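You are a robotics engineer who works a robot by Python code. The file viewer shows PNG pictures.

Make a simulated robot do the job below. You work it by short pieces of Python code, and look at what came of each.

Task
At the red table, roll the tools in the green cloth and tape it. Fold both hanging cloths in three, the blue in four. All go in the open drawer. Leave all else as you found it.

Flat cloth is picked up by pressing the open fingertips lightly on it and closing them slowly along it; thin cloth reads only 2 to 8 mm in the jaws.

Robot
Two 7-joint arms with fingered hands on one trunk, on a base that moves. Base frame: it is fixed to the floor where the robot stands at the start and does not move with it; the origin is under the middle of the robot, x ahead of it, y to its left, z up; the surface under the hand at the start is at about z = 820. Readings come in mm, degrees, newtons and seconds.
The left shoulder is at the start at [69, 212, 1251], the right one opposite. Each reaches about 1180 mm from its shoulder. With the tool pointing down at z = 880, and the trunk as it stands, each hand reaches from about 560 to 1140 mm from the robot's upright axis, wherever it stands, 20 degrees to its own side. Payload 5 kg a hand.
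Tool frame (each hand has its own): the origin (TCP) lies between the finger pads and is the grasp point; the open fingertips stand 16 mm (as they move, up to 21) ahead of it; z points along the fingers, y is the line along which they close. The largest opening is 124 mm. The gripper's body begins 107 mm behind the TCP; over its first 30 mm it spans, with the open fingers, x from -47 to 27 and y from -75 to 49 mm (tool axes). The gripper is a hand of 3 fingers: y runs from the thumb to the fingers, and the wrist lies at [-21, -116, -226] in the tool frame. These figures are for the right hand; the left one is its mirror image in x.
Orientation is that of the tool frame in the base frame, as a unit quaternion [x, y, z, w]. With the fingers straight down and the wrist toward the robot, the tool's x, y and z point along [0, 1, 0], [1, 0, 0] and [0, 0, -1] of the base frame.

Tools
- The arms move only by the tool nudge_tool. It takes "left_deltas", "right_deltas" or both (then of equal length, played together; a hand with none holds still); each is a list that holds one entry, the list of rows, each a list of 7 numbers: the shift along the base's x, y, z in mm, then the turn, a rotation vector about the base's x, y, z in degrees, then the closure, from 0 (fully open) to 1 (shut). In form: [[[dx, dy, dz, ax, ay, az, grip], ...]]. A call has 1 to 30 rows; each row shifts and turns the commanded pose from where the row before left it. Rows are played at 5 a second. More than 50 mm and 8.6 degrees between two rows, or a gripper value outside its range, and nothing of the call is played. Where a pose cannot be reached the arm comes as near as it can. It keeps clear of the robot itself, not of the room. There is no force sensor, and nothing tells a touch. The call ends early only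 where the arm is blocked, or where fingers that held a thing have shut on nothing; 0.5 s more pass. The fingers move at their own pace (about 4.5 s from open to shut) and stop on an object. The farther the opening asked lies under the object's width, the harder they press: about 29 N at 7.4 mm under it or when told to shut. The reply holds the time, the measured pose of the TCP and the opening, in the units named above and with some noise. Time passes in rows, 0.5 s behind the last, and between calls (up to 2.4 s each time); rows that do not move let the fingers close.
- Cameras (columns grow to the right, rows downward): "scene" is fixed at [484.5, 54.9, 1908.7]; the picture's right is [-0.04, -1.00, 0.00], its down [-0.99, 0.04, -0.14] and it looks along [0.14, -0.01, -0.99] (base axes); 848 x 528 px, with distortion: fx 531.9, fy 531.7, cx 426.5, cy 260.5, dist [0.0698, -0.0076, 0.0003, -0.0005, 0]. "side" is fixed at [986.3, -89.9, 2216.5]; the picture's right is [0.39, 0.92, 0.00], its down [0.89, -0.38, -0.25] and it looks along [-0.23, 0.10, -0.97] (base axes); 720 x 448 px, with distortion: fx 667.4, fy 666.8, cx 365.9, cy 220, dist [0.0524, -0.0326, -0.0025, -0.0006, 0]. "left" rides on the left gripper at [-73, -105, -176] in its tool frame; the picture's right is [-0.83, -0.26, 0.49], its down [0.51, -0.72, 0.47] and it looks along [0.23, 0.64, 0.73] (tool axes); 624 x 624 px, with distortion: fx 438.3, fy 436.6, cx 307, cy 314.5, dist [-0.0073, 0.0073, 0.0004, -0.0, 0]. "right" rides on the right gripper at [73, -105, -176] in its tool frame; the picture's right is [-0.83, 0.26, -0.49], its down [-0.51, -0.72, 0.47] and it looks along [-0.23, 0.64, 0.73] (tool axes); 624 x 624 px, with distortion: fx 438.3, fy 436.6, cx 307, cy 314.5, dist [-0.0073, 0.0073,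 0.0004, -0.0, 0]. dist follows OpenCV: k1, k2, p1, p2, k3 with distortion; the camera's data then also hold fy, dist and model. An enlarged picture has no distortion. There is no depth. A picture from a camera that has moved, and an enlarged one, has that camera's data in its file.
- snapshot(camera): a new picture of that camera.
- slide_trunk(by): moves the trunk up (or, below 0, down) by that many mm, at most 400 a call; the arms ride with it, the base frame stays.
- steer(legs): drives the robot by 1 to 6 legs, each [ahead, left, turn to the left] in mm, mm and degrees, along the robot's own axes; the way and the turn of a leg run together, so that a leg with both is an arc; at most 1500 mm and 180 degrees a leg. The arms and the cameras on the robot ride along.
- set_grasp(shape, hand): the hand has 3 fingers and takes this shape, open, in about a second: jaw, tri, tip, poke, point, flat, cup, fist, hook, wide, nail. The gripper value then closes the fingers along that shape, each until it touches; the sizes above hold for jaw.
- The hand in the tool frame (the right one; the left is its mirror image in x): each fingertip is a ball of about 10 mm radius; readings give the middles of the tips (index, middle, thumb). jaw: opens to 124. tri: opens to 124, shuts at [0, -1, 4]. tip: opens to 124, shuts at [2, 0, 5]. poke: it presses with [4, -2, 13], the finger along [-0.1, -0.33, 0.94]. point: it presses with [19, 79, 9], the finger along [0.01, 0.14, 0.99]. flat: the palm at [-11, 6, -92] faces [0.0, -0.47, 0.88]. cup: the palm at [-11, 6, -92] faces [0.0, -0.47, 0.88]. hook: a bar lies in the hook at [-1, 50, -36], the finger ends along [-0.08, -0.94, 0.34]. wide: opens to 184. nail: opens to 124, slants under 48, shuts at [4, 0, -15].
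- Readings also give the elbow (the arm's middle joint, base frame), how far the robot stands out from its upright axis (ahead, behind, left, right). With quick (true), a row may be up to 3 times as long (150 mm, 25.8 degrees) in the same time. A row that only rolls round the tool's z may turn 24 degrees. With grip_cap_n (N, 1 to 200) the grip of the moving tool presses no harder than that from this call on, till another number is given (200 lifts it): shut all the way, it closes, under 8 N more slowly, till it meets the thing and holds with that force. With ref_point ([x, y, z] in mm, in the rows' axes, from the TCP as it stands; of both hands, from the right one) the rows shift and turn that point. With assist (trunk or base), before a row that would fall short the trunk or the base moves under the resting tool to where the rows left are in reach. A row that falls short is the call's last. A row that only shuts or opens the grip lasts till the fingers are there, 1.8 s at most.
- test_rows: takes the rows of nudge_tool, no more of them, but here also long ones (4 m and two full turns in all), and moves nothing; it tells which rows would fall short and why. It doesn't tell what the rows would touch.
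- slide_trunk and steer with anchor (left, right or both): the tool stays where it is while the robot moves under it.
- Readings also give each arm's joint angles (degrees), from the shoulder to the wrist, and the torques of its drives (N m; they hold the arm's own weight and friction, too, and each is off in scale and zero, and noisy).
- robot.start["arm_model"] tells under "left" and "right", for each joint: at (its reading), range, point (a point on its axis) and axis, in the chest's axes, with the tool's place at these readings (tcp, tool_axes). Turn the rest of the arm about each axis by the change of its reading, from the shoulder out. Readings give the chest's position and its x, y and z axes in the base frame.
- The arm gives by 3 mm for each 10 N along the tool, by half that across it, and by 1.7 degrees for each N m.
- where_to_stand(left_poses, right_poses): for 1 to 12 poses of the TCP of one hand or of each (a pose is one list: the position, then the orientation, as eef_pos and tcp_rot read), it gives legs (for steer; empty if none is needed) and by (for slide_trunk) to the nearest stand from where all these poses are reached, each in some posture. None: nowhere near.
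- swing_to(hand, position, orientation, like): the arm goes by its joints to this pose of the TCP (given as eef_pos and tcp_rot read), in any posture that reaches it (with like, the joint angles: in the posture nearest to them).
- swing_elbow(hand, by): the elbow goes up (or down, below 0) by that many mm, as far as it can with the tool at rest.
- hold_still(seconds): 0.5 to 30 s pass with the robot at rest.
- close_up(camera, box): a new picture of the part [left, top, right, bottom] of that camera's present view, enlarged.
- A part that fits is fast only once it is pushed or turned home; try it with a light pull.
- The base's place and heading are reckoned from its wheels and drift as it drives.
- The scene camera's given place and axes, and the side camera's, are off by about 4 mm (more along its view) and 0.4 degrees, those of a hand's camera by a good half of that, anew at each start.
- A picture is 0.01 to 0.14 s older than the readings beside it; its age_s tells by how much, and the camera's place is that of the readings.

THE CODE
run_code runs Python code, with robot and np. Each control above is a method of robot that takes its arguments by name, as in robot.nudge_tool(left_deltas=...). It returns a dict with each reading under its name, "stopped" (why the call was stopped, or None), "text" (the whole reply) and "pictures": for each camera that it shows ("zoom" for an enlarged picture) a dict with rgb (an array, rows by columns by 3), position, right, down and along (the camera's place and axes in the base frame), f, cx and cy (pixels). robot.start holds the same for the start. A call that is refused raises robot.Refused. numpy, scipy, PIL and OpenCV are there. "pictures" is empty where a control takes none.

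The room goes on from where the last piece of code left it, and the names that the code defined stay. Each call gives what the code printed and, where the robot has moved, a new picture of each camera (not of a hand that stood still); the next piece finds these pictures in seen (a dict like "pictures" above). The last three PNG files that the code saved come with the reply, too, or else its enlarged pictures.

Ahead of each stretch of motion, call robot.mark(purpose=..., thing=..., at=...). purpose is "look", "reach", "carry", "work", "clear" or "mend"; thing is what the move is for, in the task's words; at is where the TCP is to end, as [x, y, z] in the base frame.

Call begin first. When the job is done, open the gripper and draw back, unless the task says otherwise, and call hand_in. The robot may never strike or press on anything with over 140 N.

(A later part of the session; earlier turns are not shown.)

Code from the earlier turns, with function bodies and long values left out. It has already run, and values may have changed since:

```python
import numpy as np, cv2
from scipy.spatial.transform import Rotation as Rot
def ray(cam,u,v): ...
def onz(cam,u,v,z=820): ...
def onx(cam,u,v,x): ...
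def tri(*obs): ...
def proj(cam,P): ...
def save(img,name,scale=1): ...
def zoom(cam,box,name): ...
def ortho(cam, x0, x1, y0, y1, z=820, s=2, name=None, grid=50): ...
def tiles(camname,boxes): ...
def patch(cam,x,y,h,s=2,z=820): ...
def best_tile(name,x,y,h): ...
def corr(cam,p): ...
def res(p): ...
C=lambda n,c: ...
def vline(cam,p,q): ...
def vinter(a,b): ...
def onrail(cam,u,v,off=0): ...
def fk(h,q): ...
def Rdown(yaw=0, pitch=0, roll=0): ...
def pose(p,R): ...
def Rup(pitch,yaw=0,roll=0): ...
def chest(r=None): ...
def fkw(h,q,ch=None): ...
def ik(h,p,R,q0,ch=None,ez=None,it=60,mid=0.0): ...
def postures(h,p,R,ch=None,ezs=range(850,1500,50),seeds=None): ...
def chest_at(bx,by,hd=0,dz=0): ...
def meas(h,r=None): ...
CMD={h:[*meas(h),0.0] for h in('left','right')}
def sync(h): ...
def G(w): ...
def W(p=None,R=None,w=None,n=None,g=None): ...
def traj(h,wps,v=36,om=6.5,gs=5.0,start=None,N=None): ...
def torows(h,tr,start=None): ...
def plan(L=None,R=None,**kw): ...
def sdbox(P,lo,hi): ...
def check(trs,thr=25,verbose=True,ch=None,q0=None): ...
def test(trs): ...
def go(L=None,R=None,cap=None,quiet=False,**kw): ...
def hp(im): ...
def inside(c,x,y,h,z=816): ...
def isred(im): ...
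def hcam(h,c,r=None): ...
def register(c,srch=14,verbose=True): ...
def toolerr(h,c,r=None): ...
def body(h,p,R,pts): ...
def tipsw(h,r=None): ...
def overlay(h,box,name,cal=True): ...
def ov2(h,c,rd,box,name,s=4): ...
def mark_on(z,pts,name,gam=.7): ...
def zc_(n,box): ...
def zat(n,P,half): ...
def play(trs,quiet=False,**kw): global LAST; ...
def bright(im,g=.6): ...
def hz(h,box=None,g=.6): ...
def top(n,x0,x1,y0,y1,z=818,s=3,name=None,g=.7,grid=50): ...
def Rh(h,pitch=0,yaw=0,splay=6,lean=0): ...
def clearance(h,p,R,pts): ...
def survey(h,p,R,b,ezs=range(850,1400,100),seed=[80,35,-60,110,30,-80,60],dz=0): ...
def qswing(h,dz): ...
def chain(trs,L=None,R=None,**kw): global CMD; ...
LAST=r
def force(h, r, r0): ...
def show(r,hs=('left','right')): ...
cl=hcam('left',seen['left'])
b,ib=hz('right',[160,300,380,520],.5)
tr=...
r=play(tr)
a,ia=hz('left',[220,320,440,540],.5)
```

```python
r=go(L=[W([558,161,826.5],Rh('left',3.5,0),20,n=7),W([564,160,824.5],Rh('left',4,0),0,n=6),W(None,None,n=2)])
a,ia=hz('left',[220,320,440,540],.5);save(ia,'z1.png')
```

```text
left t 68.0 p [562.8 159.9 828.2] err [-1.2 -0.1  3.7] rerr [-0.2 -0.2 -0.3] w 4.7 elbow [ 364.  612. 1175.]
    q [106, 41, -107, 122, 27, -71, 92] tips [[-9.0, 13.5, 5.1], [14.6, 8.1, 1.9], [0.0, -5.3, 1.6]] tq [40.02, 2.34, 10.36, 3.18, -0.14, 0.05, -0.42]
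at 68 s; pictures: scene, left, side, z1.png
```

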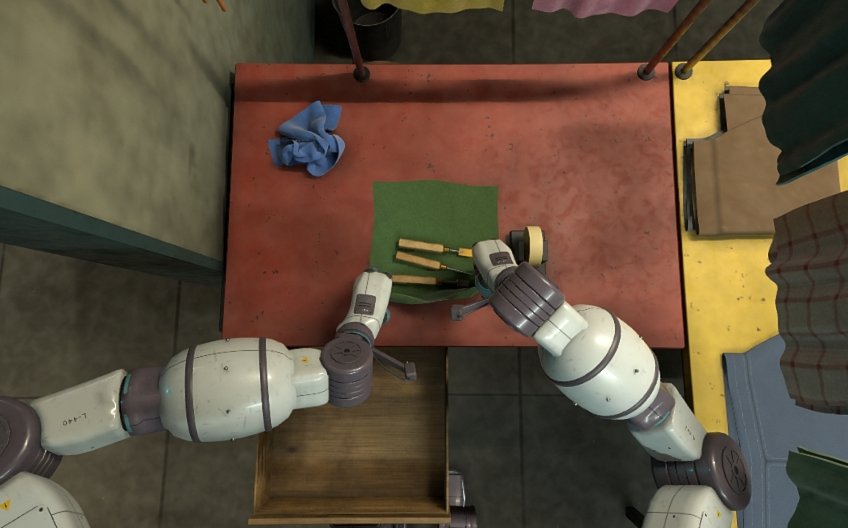

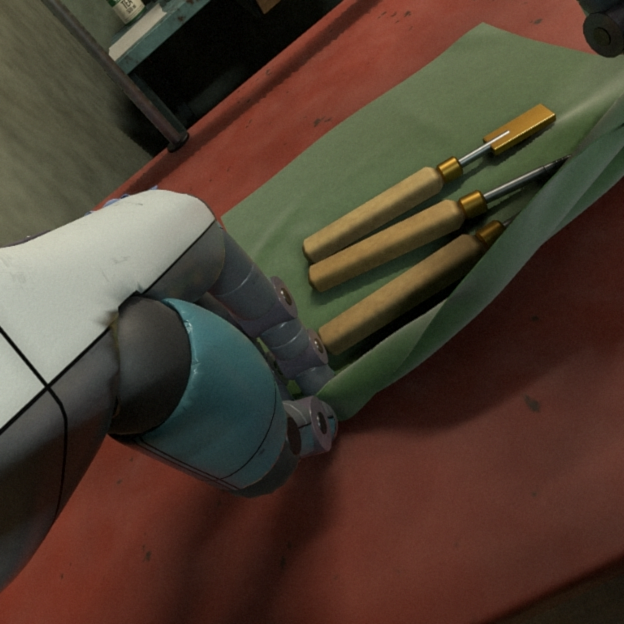

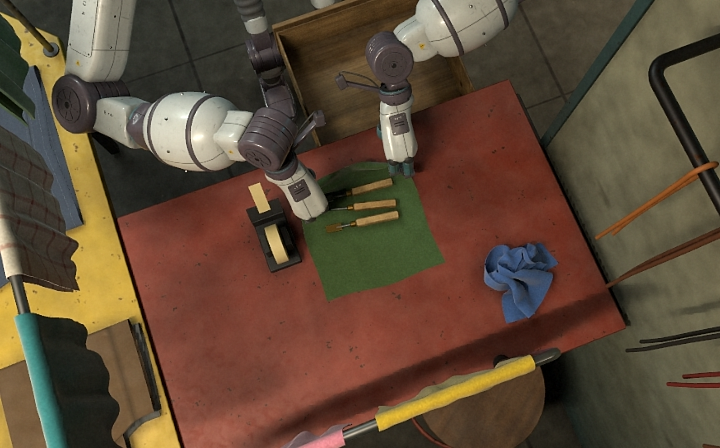

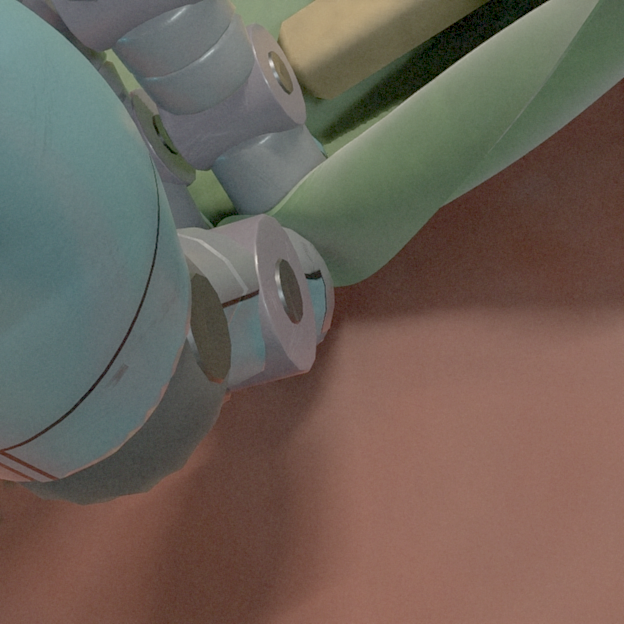

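```python
tr=plan(L=[W([566,161,855],Rh('left',-10,-1),n=4),W([590,161,878],Rh('left',-28,-3),n=4),W([635,160,878],Rh('left',-46,-3),n=5)],
        R=[W([572,-51,879],None,n=3),W([590,-52,882],Rh('right',-28,-3),n=5),W([628,-54,878],Rh('right',-46,-3),n=5)])
check(tr,thr=30)
robot.mark(purpose='work',thing='green cloth (fold near edge over the tools)',at=[660,-54,855])
r=play(tr)
a=top('scene',470,820,-120,220,835,2);b=top('side',470,820,-120,220,835,2);save(np.hstack([a,b]),'z1.png')
```

```text
left N 13 near: {} unreach [] elbow [ 429.  509. 1213.] q [ 112.   27. -100.   79.   98.  -81.   43.]
right N 13 near: {} unreach [] elbow [ 340. -301.  992.] q [  76.   27.  -40.   84.   59. -114.   35.]
arm-arm (50, 'cam', 'cam', 7)
left t 71.2 p [633.7 160.2 879.3] err [-1.3  0.2  1.3] rerr [-0.  -0.3  0.1] w 2.6 elbow [ 429.  512. 1210.]
    q [112, 28, -99, 80, 97, -81, 44] tips [[-8.1, 12.6, 4.4], [14.6, 8.1, 1.9], [-1.1, -5.3, 1.6]] tq [58.11, 0.0, 13.72, -0.48, 0.72, 0.11, -0.47]
right t 71.2 p [626.1 -53.4 879. ] err [-1.9  0.6  1. ] rerr [-0.2 -0.3 -0. ] w 0.0 elbow [ 351. -345. 1050.]
    q [84, 34, -56, 84, 71, -105, 40] tips [[4.2, 11.3, 4.8], [-15.6, 7.0, 2.6], [-2.2, -6.5, 2.2]] tq [35.54, 7.37, 13.5, 9.68, 0.46, 0.15, 0.1]
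at 71 s; pictures: scene, right, left, side, z1.png
```

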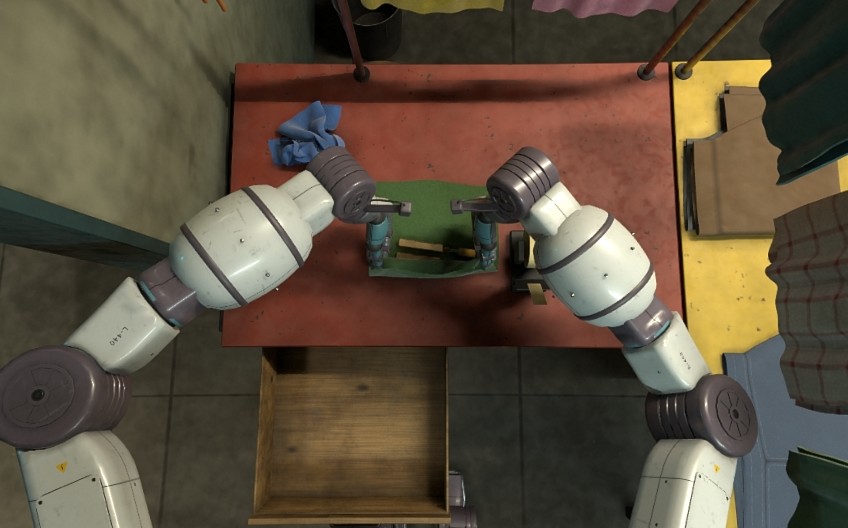

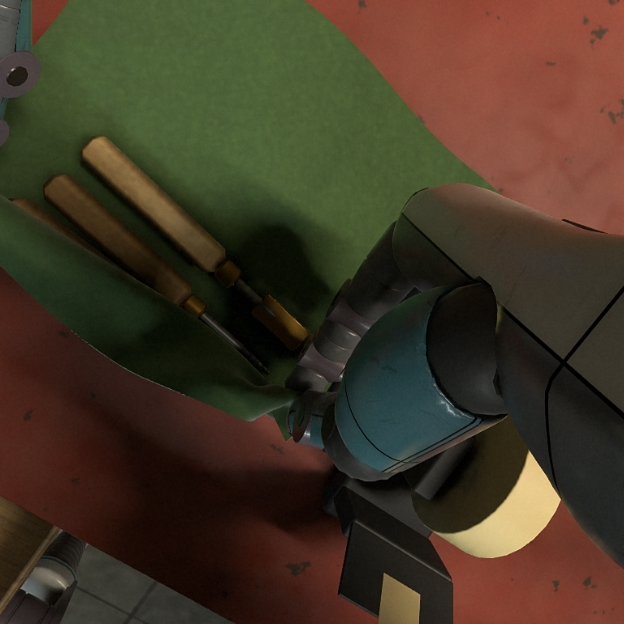

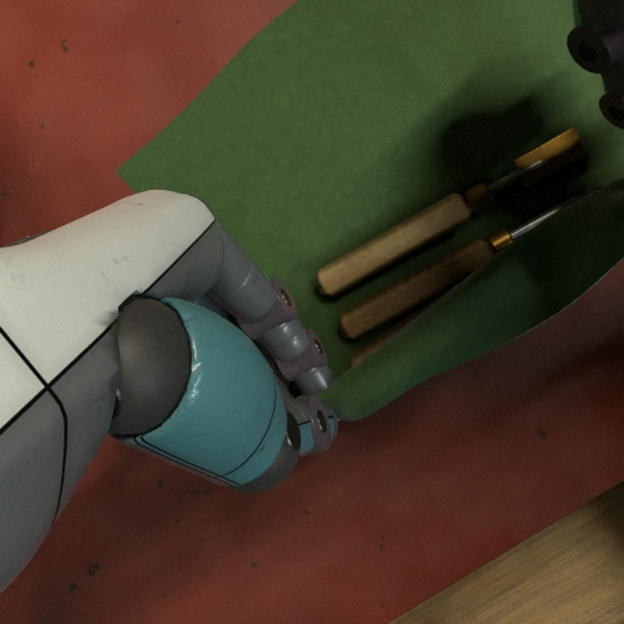

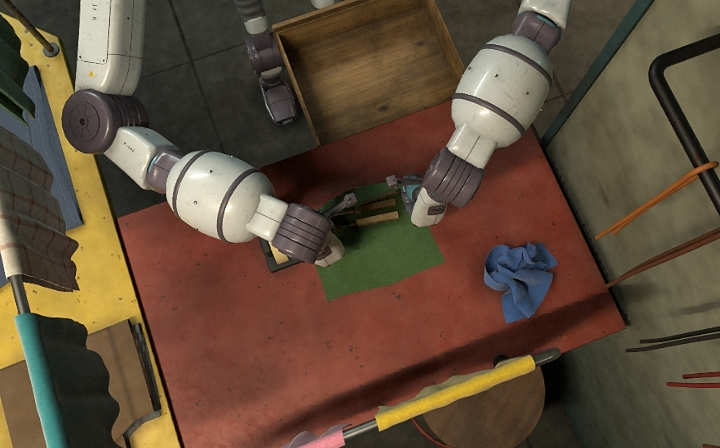

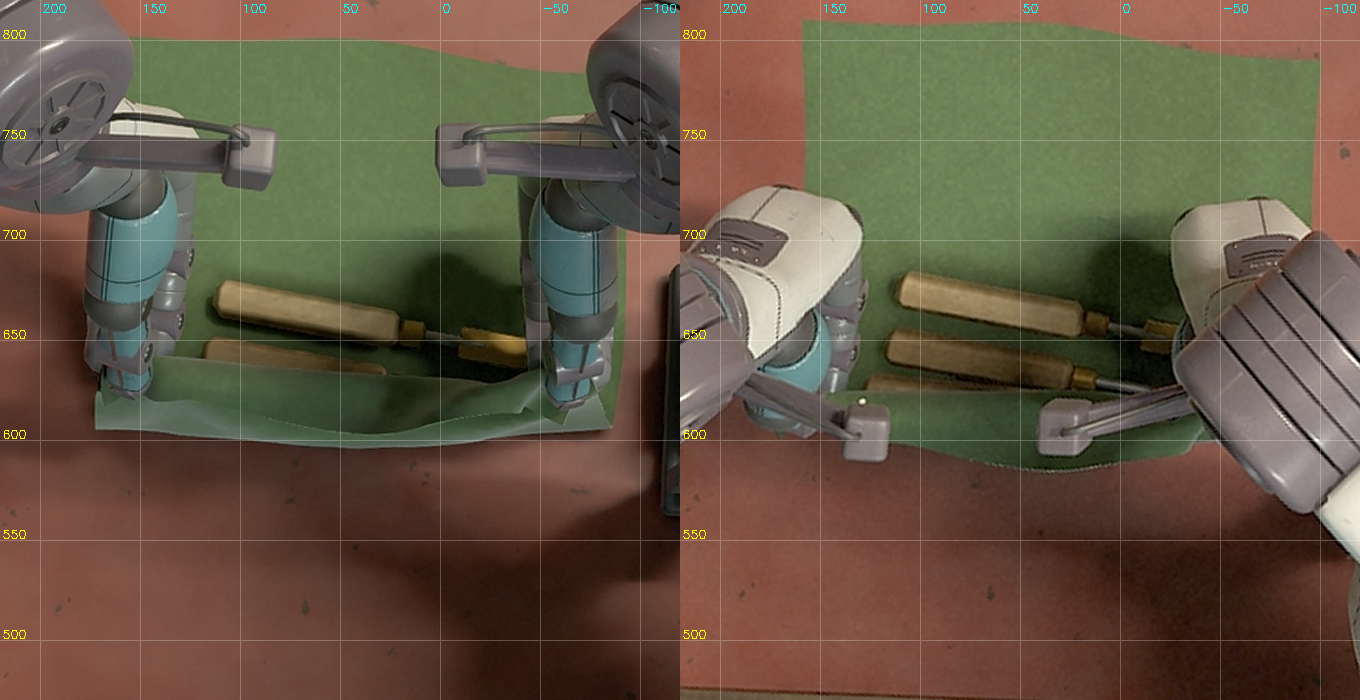

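```python
tr=plan(L=[W([665,159,866],Rh('left',-57,-5),n=3),W([688,157,853],Rh('left',-66,-5),n=4)],
        R=[W([652,-55,868],Rh('right',-57,-5),n=3),W([672,-56,856],Rh('right',-66,-5),n=4)])
check(tr,thr=30)
r=play(tr)
a=top('scene',540,820,-120,220,835,2);b=top('side',540,820,-120,220,835,2);save(np.hstack([a,b]),'z1.png')
```

```text
left N 7 near: {'table': (9, 'fing', 6)} unreach [] elbow [ 459.  352. 1159.] q [ 106.    8. -100.   36.  108. -100.   20.]
right N 7 near: {'table': (12, 'fing', 6)} unreach [] elbow [ 409. -245. 1070.] q [  90.   21.  -59.   50.   76. -114.   28.]
arm-arm (50, 'cam', 'cam', 6)
left t 75.5 p [686.5 156.3 856.5] err [-1.5 -0.7  3.5] rerr [-0.  -0.5  0.4] w 2.1 elbow [ 459.  360. 1161.]
    q [106, 9, -99, 38, 108, -100, 21] tips [[-8.1, 12.6, 4.4], [14.6, 7.0, 1.8], [-1.1, -5.3, 1.6]] tq [59.1, -0.09, 7.22, -1.1, 0.19, 0.73, -0.49]
right t 75.5 p [669.8 -55.6 857.1] err [-2.2  0.4  1.1] rerr [-0.3 -0.4 -0.2] w 0.0 elbow [ 414. -261. 1095.]
    q [94, 24, -70, 52, 86, -109, 29] tips [[4.2, 11.3, 4.8], [-16.3, 7.1, 4.4], [-2.6, -4.8, 1.1]] tq [40.59, 4.27, 9.92, 7.29, 0.51, -0.26, -0.12]
at 76 s; pictures: scene, right, left, side, z1.png
```

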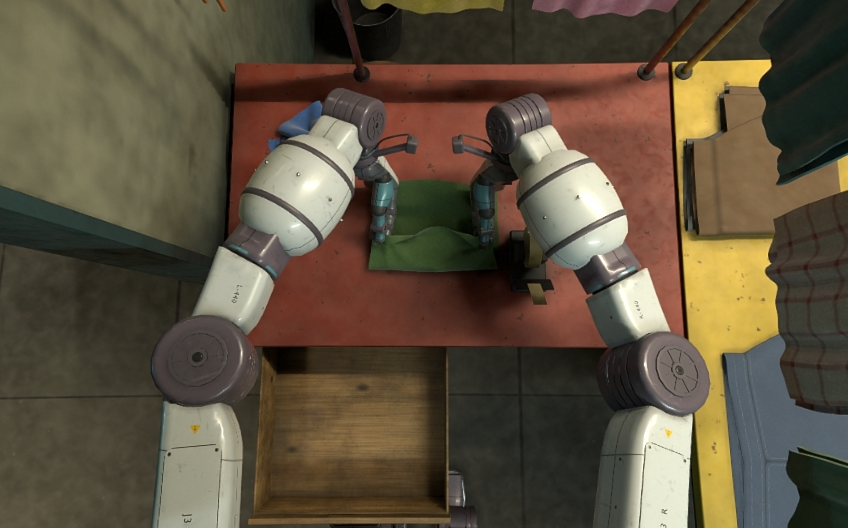

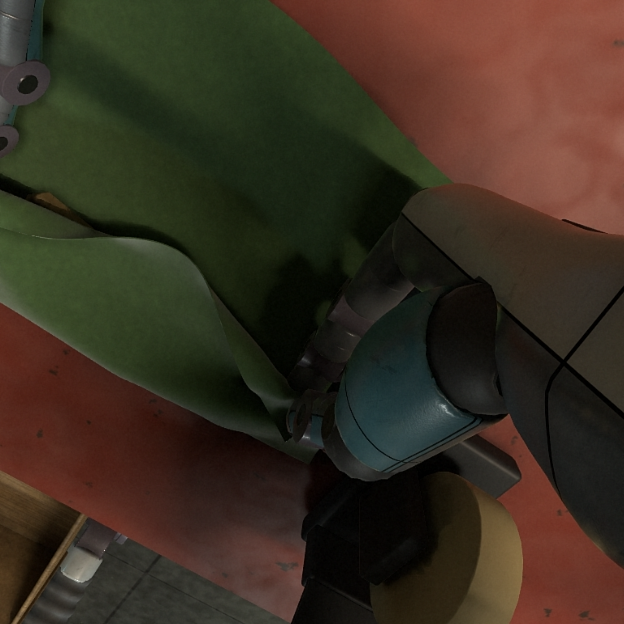

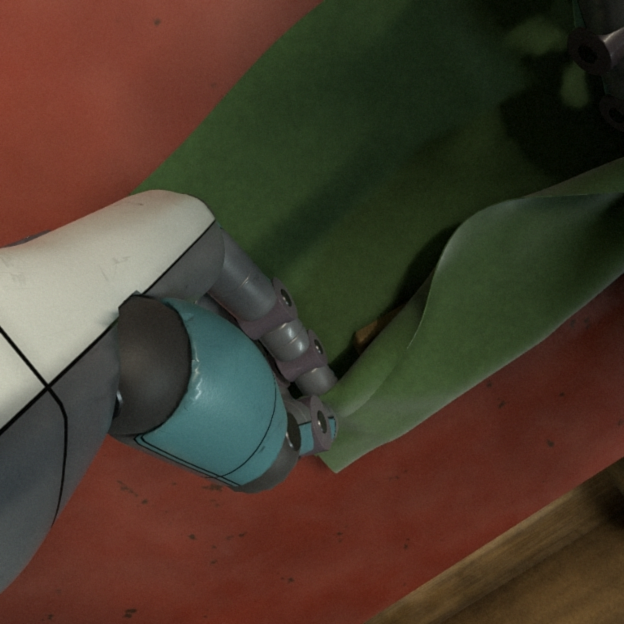

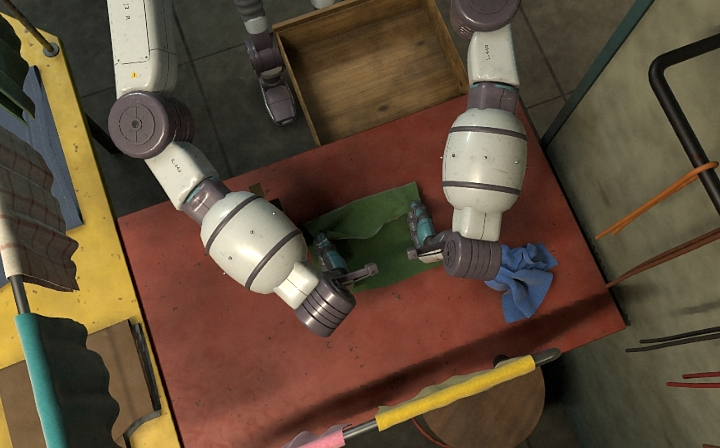

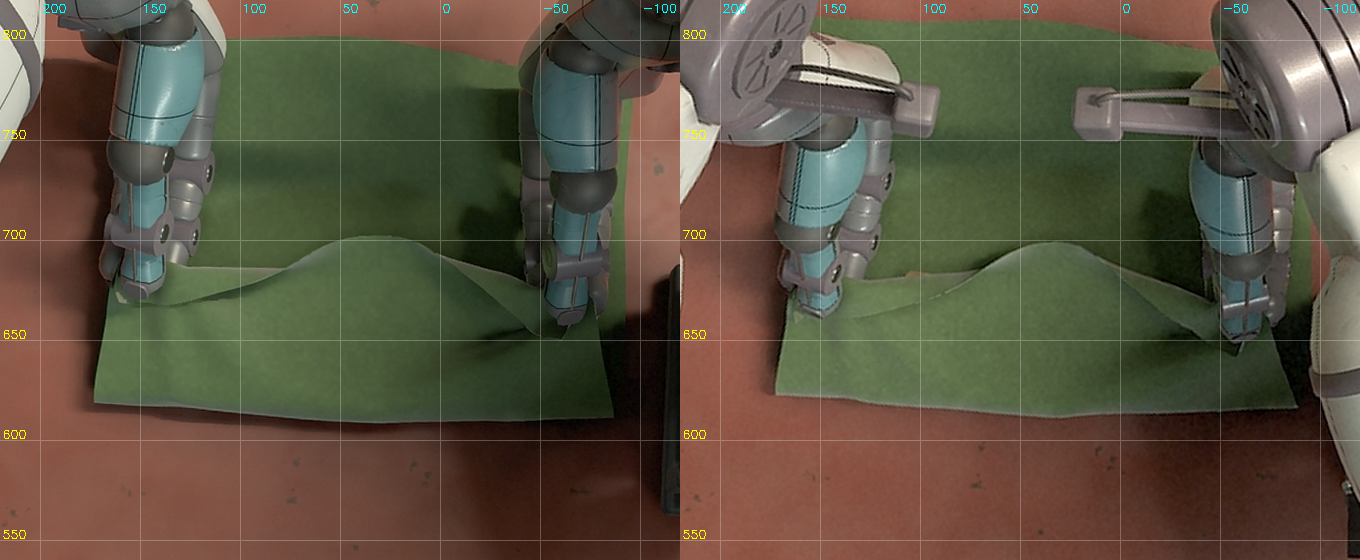

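```python
def rel(h,dp,R=None,w=None,n=None): return W(CMD[h][0]+np.array(dp,float),R,w,n)
tr=plan(L=[rel('left',[-3,0,14],None,26,n=6),rel('left',[22,0,17],None,30,n=3),rel('left',[42,6,45],Rh('left',-50,-5),42,n=4)],
        R=[rel('right',[-3,0,12],None,26,n=6),rel('right',[22,0,15],None,30,n=3),rel('right',[42,0,45],Rh('right',-50,-5),42,n=4)])
check(tr,thr=25)
robot.mark(purpose='clear',thing='green cloth',at=[714,-56,901])
r=play(tr)
a=top('scene',540,820,-120,220,830,2);b=top('side',540,820,-120,220,830,2);save(np.hstack([a,b]),'z1.png')
```

```text
left N 13 near: {'table': (11, 'fing', 0)} unreach [] elbow [ 458.  410. 1209.] q [112.  15. -99.  50. 103. -89.  25.]
right N 13 near: {'table': (14, 'fing', 0)} unreach [] elbow [ 411. -289. 1126.] q [  98.   27.  -69.   60.   80. -101.   32.]
arm-arm (50, 'cam', 'cam', 0)
left t 79.0 p [728.8 163.5 899. ] err [-1.2  0.5  1. ] rerr [-0.  -0.1 -0.1] w 42.4 elbow [ 459.  413. 1211.]
    q [112, 15, -100, 51, 103, -89, 26] tips [[-8.6, 30.9, 5.2], [16.2, 30.8, 4.6], [0.9, -32.2, 2.9]] tq [65.83, -0.29, 10.94, -1.89, 0.81, -0.04, -0.47]
right t 79.0 p [713.  -56.4 901.1] err [-1.  -0.4  0.1] rerr [ 0.1 -0.1  0. ] w 41.6 elbow [ 412. -294. 1128.]
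    q [98, 28, -70, 61, 82, -100, 32] tips [[9.1, 30.5, 4.8], [-16.1, 32.1, 4.7], [-0.4, -32.1, 2.4]] tq [41.65, 3.09, 12.33, 6.63, 0.75, -0.12, -0.01]
at 79 s; pictures: scene, right, left, side, z1.png
```

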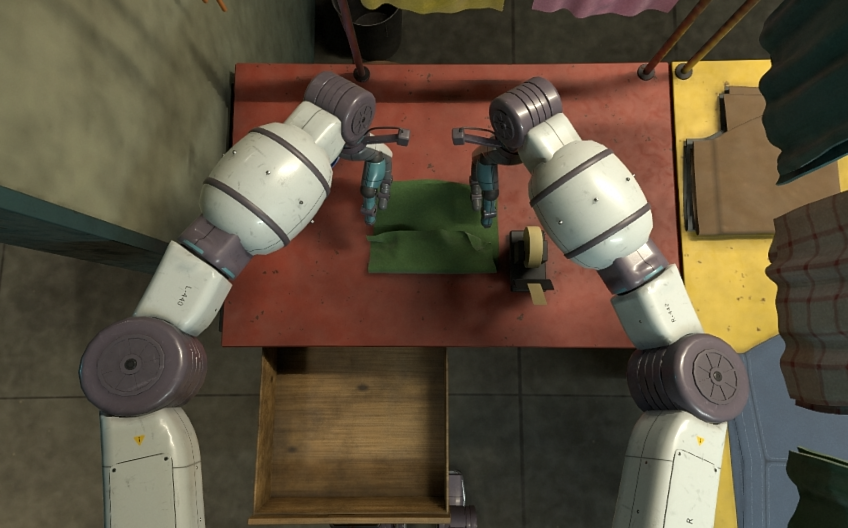

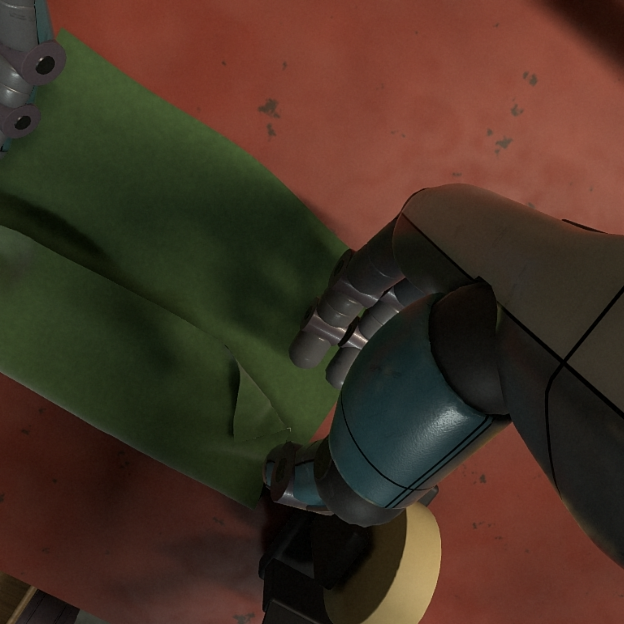

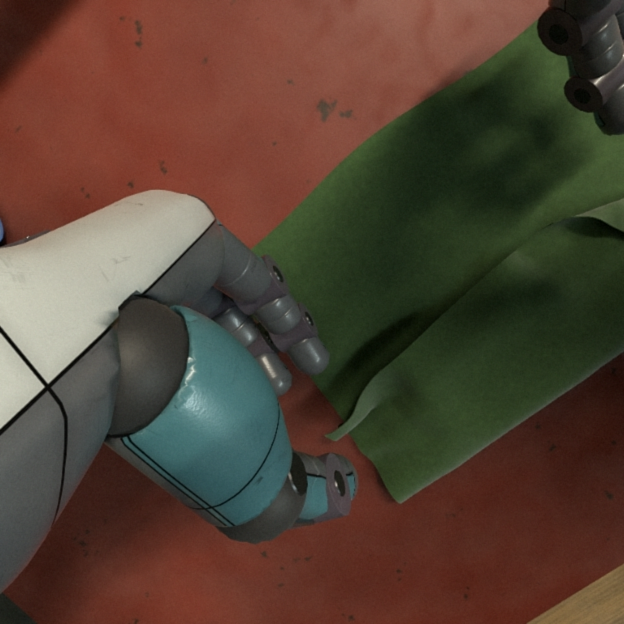

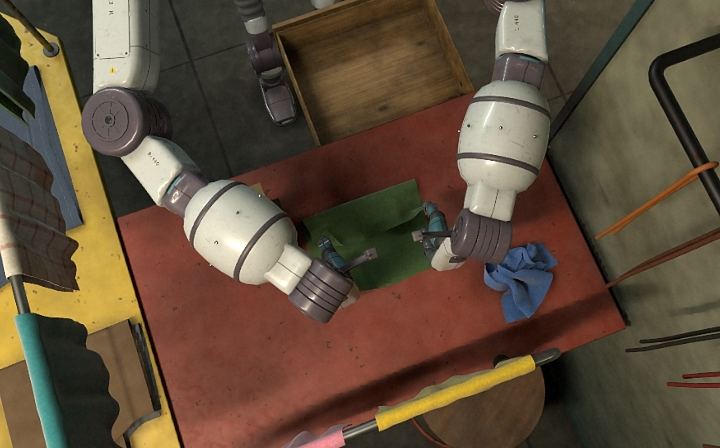

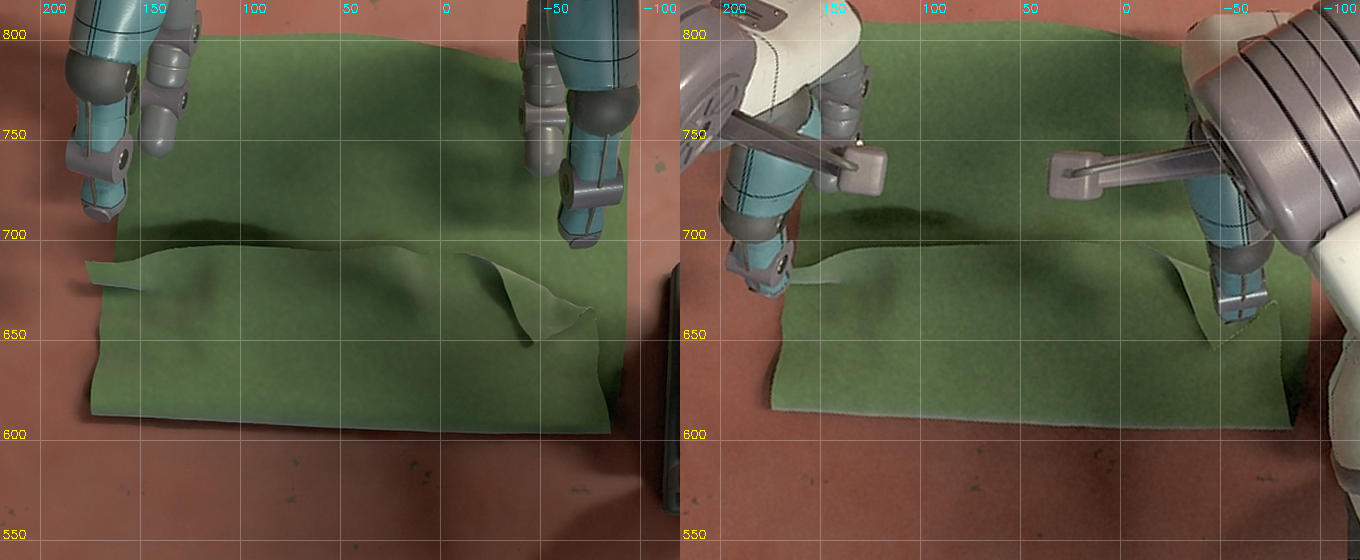

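```python
tr=plan(R=[W([740,-110,960],Rh('right',-35,-3),n=4),W([770,-215,990],Rh('right',-15,0),n=5),W(None,None,n=8)],
        L=[W([715,150,905],Rh('left',-40,-5),55,n=4),W([665,95,885],Rh('left',-12,-5,0),90,n=7),W([652,81,862],Rh('left',0,-5,0),104,n=5),W(None,None,n=1)])
check(tr,thr=30)
robot.mark(purpose='reach',thing='green cloth with the tools (bundle)',at=[652,81,832])
r=play(tr)
a=top('scene',540,820,-120,220,830,2);b=top('side',540,820,-120,220,830,2);save(np.hstack([a,b]),'z1.png')
```

```text
left N 17 near: {} unreach [] elbow [ 429.  514. 1239.] q [ 116.   28. -110.  106.   44.  -65.   90.]
right N 17 near: {'sidecloth': (-49, 'fore', 8)} unreach [] elbow [ 324. -435. 1167.] q [ 99.  48. -65.  81.  69. -79.  24.]
arm-arm (63, 'cam', 'cam', 0)
left t 82.7 p [651.2  81.7 862.8] err [-0.8  0.7  0.8] rerr [-0.1  0.2  0.1] w 104.5 elbow [ 429.  515. 1238.]
    q [116, 28, -110, 106, 44, -66, 90] tips [[-8.8, 60.8, 4.9], [16.4, 60.8, 4.9], [0.8, -63.3, 3.6]] tq [52.34, 0.36, 14.46, 0.63, -0.6, 0.28, -0.37]
right t 82.7 p [ 768.7 -214.8  990.8] err [-1.3  0.2  0.8] rerr [-0.2 -0.  -0.2] w 41.6 elbow [ 323. -437. 1169.]
    q [100, 48, -66, 82, 69, -79, 25] tips [[9.1, 30.5, 4.8], [-16.1, 32.1, 4.7], [-0.4, -32.1, 2.4]] tq [35.56, 7.89, 14.17, 4.99, -0.04, 0.91, 0.08]
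at 83 s; pictures: scene, right, left, side, z1.png
```

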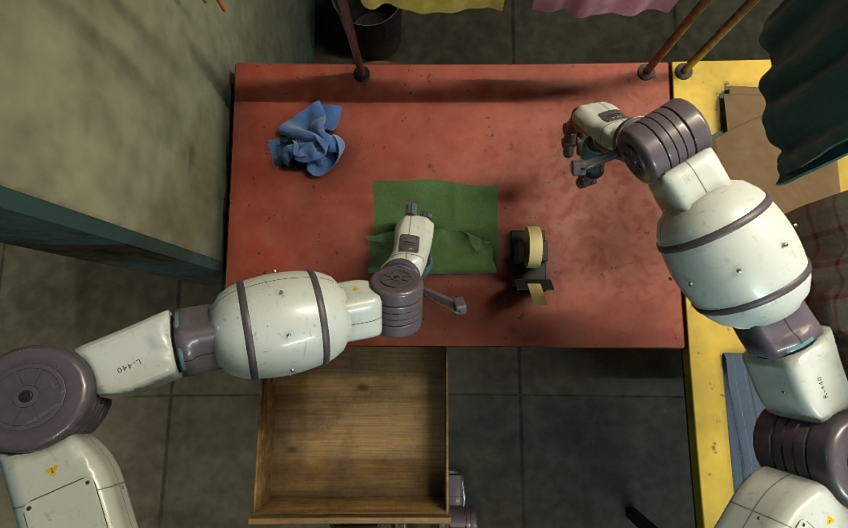

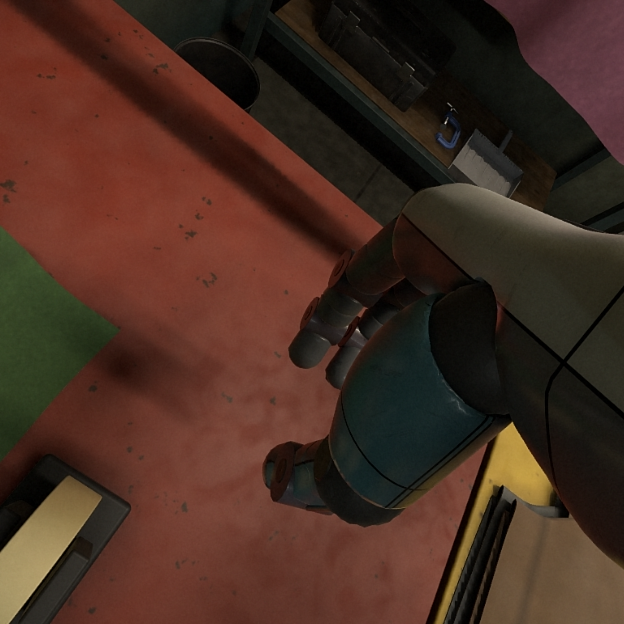

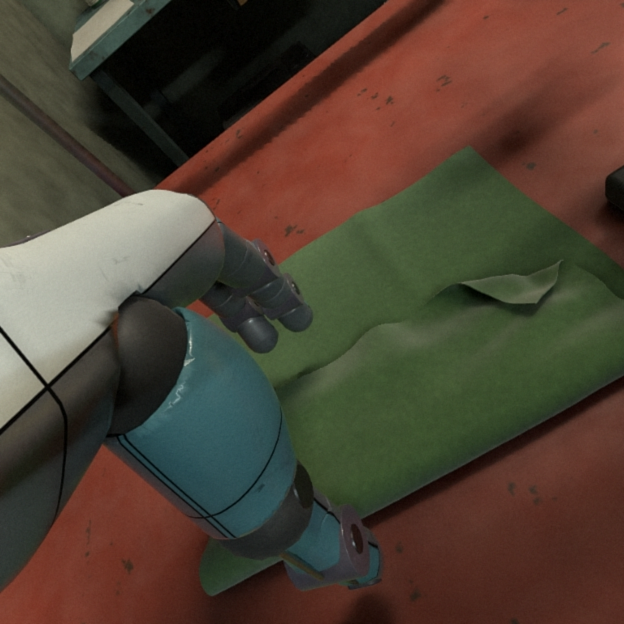

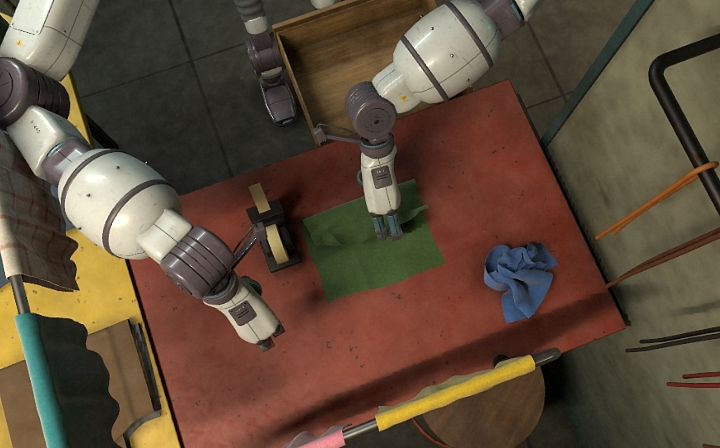

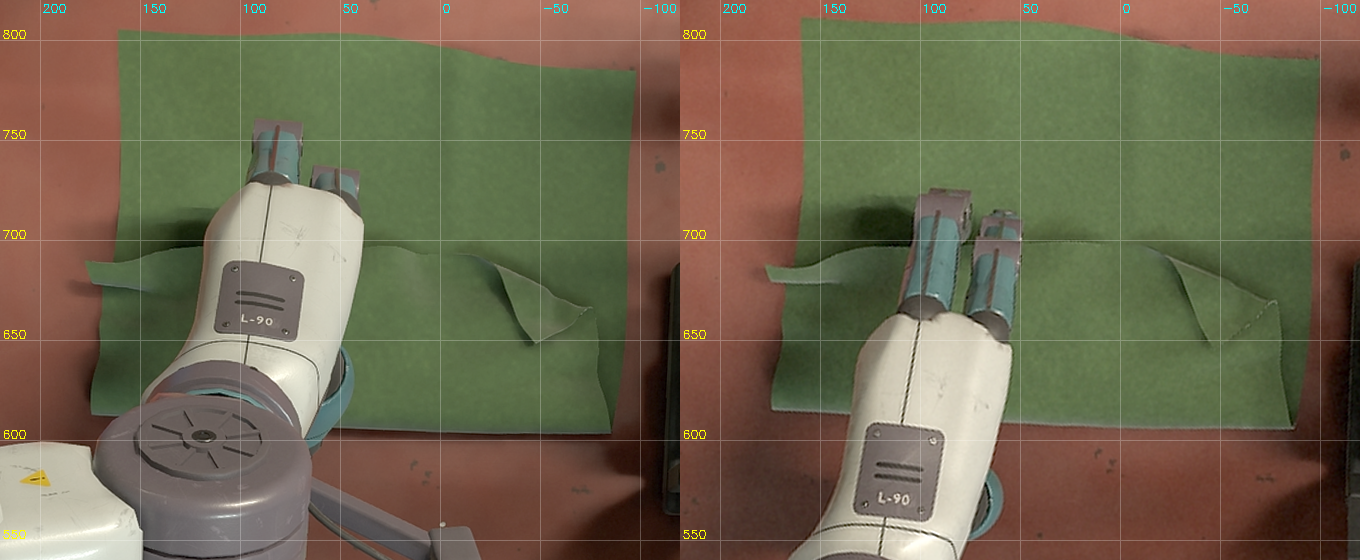

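```python
print(survey('right',CMD['right'][0],CMD['right'][1],(-79,110),ezs=range(850,1200,50),seed=LAST['right_joint angles']))
z=zc_('side',[0,0,260,330]);save(bright(z['rgb']),'z1.png')
def safe(trs,lim=8,**kw):
    import io,contextlib,re
    b=io.StringIO()
    with contextlib.redirect_stdout(b):check(trs,**kw)
    s=b.getvalue();print(s,end='')
    bad=[(k,int(v)) for k,v in re.findall(r"'(\w+)': \((-?\d+),",s) if int(v)<(lim if k!='table' else 4)]
    aa=int(re.search(r'arm-arm \((-?\d+)',s).group(1))
    if bad or aa<8 or re.search(r'unreach \[\d',s): raise RuntimeError(f'not safe {bad} {aa}')
    return trs
```

```text
[([349, -305, 1000], -104, {}), ([337, -371, 1050], -96, {'sidecloth': 16}), ([330, -410, 1100], -88, {'sidecloth': -22}), ([326, -433, 1150], -81, {'sidecloth': -46})]
at 83 s; pictures: z1.png
```

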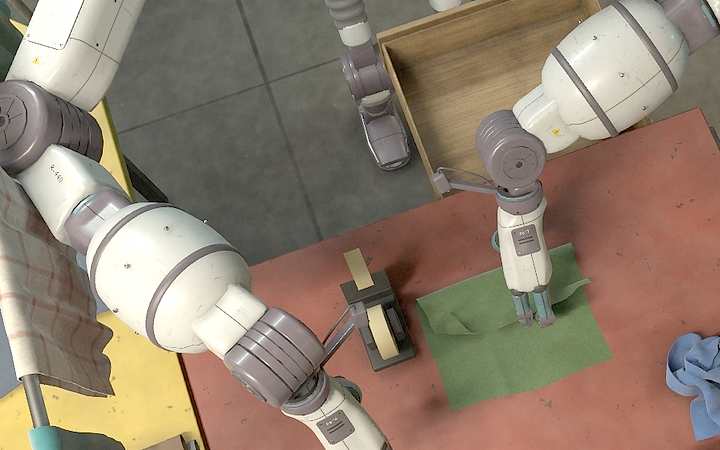

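```python
robot.mark(purpose='mend',thing='right elbow away from the neighbouring rack',at=[770,-215,990])
r=robot.swing_elbow(hand='right',by=-160);LAST=r;show(r,['right'])
cl=hcam('left',seen['left'])
print('hem',[onz(cl,*uv,819).round(1) for uv in[(290,383),(340,356),(385,323)]],'fold',[onz(cl,*uv,824).round(1) for uv in[(365,518),(450,472),(260,572)]],tipsw('left').round(1))
robot.mark(purpose='reach',thing='green cloth with the tools (bundle)',at=[652,81,831])
r=play(safe(plan(L=[W([652,81,838],None,n=3),W([652,81,831],None,n=2)])))
a,ia=hz('left',[230,270,500,540],.5);save(ia,'z1.png')
```

```text
right t 85.3 p [ 768.8 -215.4  990. ] err [-1.2 -0.4  0. ] rerr [ 0.  -0.  -0.1] w 41.6 elbow [ 344. -319. 1011.]
    q [77, 28, -18, 82, 38, -102, 8] tips [[9.1, 30.5, 4.8], [-16.1, 32.1, 4.7], [-0.4, -32.1, 2.4]] tq [37.12, 12.5, 8.08, 13.37, 0.16, 0.99, -0.01]
hem [array([703.9, 102.2, 819. ]), array([699.7,  64.8, 819. ]), array([701.6,  30.3, 819. ])] fold [array([608.2,  89.7, 824. ]), array([606.9,  42.5, 824. ]), array([611.1, 153.8, 824. ])] [[711.   67.3 857.6]
 [713.2  92.4 857.5]
 [588.2  87.5 859.4]]
left N 5 near: {} unreach [] elbow [ 430.  510. 1219.] q [ 114.   27. -111.  105.   42.  -64.   91.]
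arm-arm (219, 'cam', 'fore', 0)
left t 86.6 p [651.3  81.2 831.7] err [-0.7  0.2  0.7] rerr [0.  0.2 0.1] w 104.8 elbow [ 430.  510. 1220.]
    q [114, 27, -111, 105, 42, -64, 91] tips [[-8.8, 60.8, 4.9], [16.4, 60.8, 4.9], [0.8, -63.3, 3.6]] tq [53.1, 0.0, 13.9, 1.18, -0.69, 0.18, -0.28]
at 87 s; pictures: scene, left, side, z1.png
```

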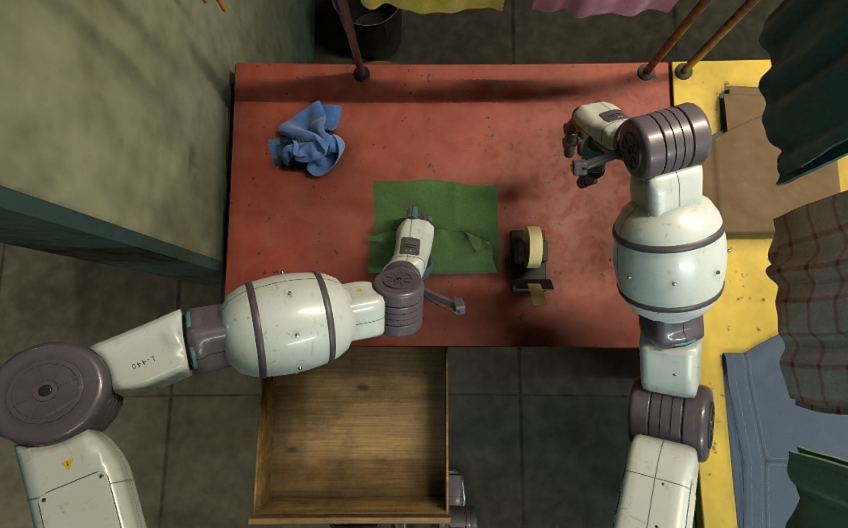

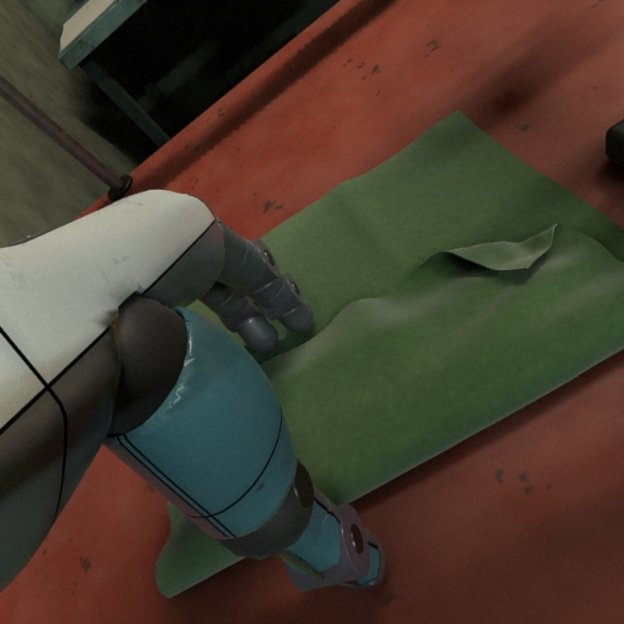

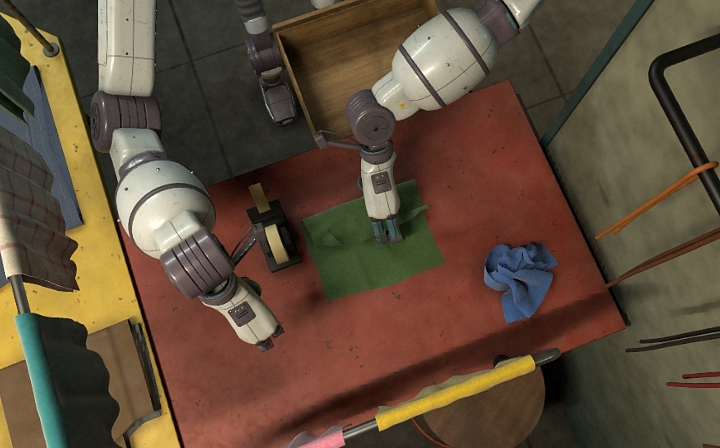

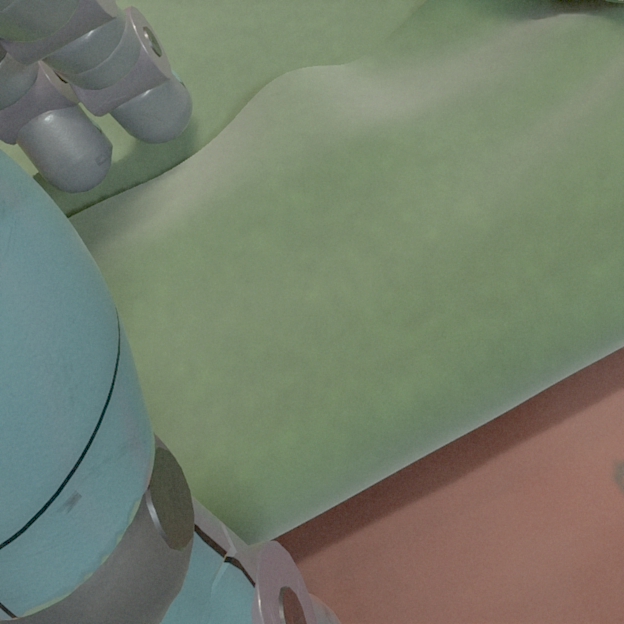

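```python
robot.mark(purpose='work',thing='green cloth (tuck the hem and roll)',at=[643,82,831])
r=play(safe(plan(L=[W([644,82,830.5],None,66,n=8),W([643,82,830.5],None,44,n=5),W(None,None,n=1)])),grip_cap_n=15)
a,ia=hz('left',[200,230,560,590],.55);save(ia,'z2.png')
a=top('scene',540,820,-120,220,830,2);b=top('side',540,820,-120,220,830,2);save(np.hstack([a,b]),'z1.png')
```

```text
left N 14 near: {} unreach [] elbow [ 429.  513. 1218.] q [ 113.   27. -111.  106.   41.  -65.   92.]
arm-arm (229, 'cam', 'fore', 0)
left t 90.4 p [642.6  81.9 833.8] err [-0.4 -0.1  3.3] rerr [-0.2  0.   0.1] w 51.5 elbow [ 428.  514. 1219.]
    q [114, 28, -111, 106, 41, -65, 92] tips [[-9.3, 34.9, 4.9], [14.6, 37.2, 4.6], [0.2, -35.5, 3.1]] tq [47.48, 0.44, 11.68, 1.29, 0.06, 0.18, -0.41]
at 91 s; pictures: scene, left, side, z2.png, z1.png
```

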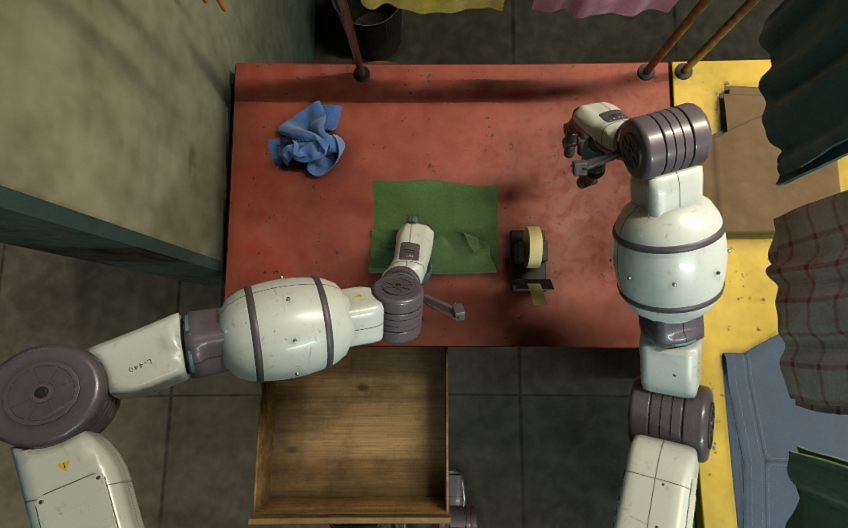

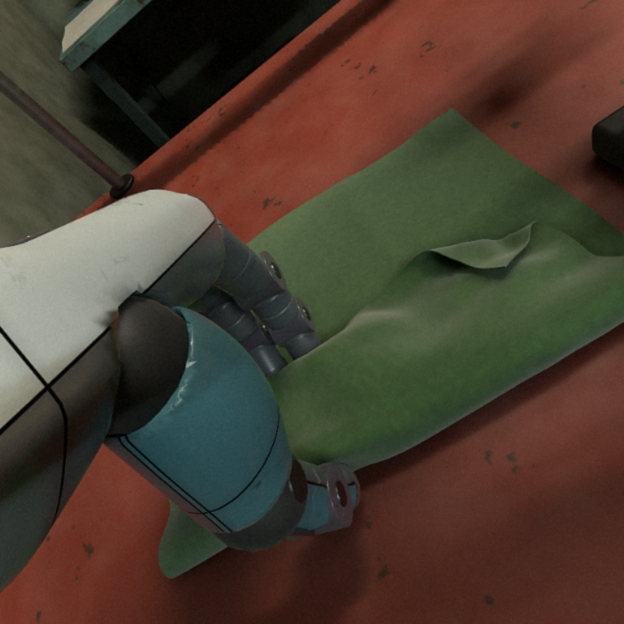

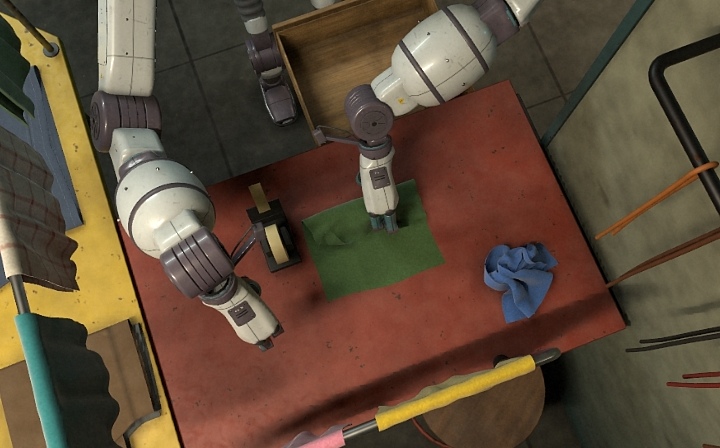

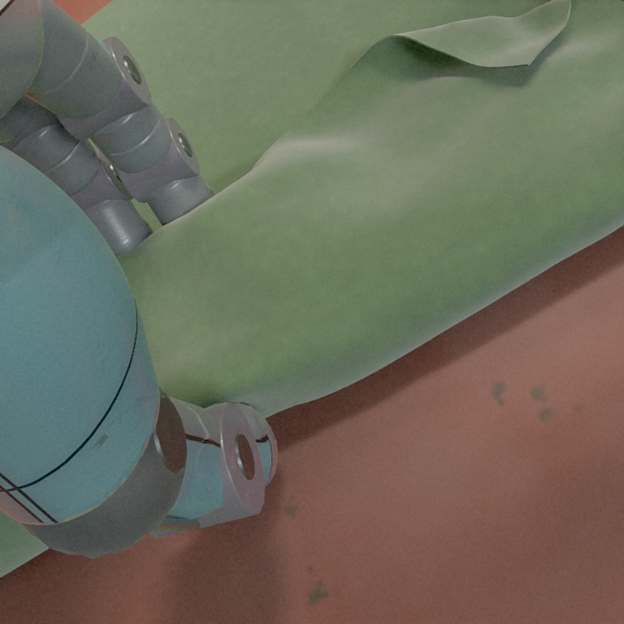

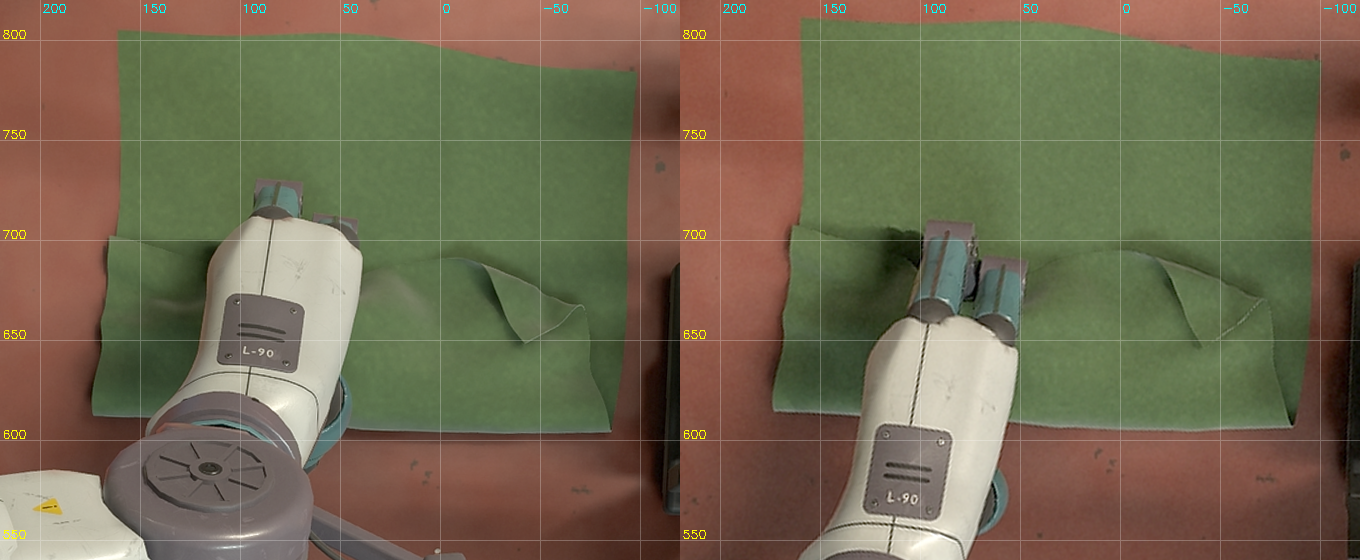

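```python
r=play(safe(plan(L=[W([645,82,848],Rh('left',-14,-5,0),n=3),W([650,81,864],Rh('left',-32,-5,0),n=3),W([655,81,878],Rh('left',-52,-5,0),n=4)])))
a,ia=hz('left',[200,230,600,624],.55);b,ib=hz('right',[0,200,200,500],.55);save(np.hstack([ia,ib]),'z2.png')
a=top('scene',540,820,-120,220,840,2);b=top('side',540,820,-120,220,840,2);save(np.hstack([a,b]),'z1.png')
```

```text
left N 10 near: {} unreach [] elbow [ 461.  400. 1214.] q [ 113.   14. -103.   64.  104.  -87.   44.]
arm-arm (156, 'cam', 'cam', 8)
left t 93.2 p [653.8  80.9 879.3] err [-1.2 -0.1  1.3] rerr [-0.2 -0.1  0.1] w 39.0 elbow [ 461.  404. 1209.]
    q [112, 14, -102, 64, 102, -87, 44] tips [[-8.8, 27.1, 5.6], [15.0, 28.3, 4.5], [-0.1, -28.7, 2.6]] tq [63.09, -0.01, 12.14, -0.61, 0.63, 0.05, -0.45]
at 94 s; pictures: scene, left, side, z2.png, z1.png
```

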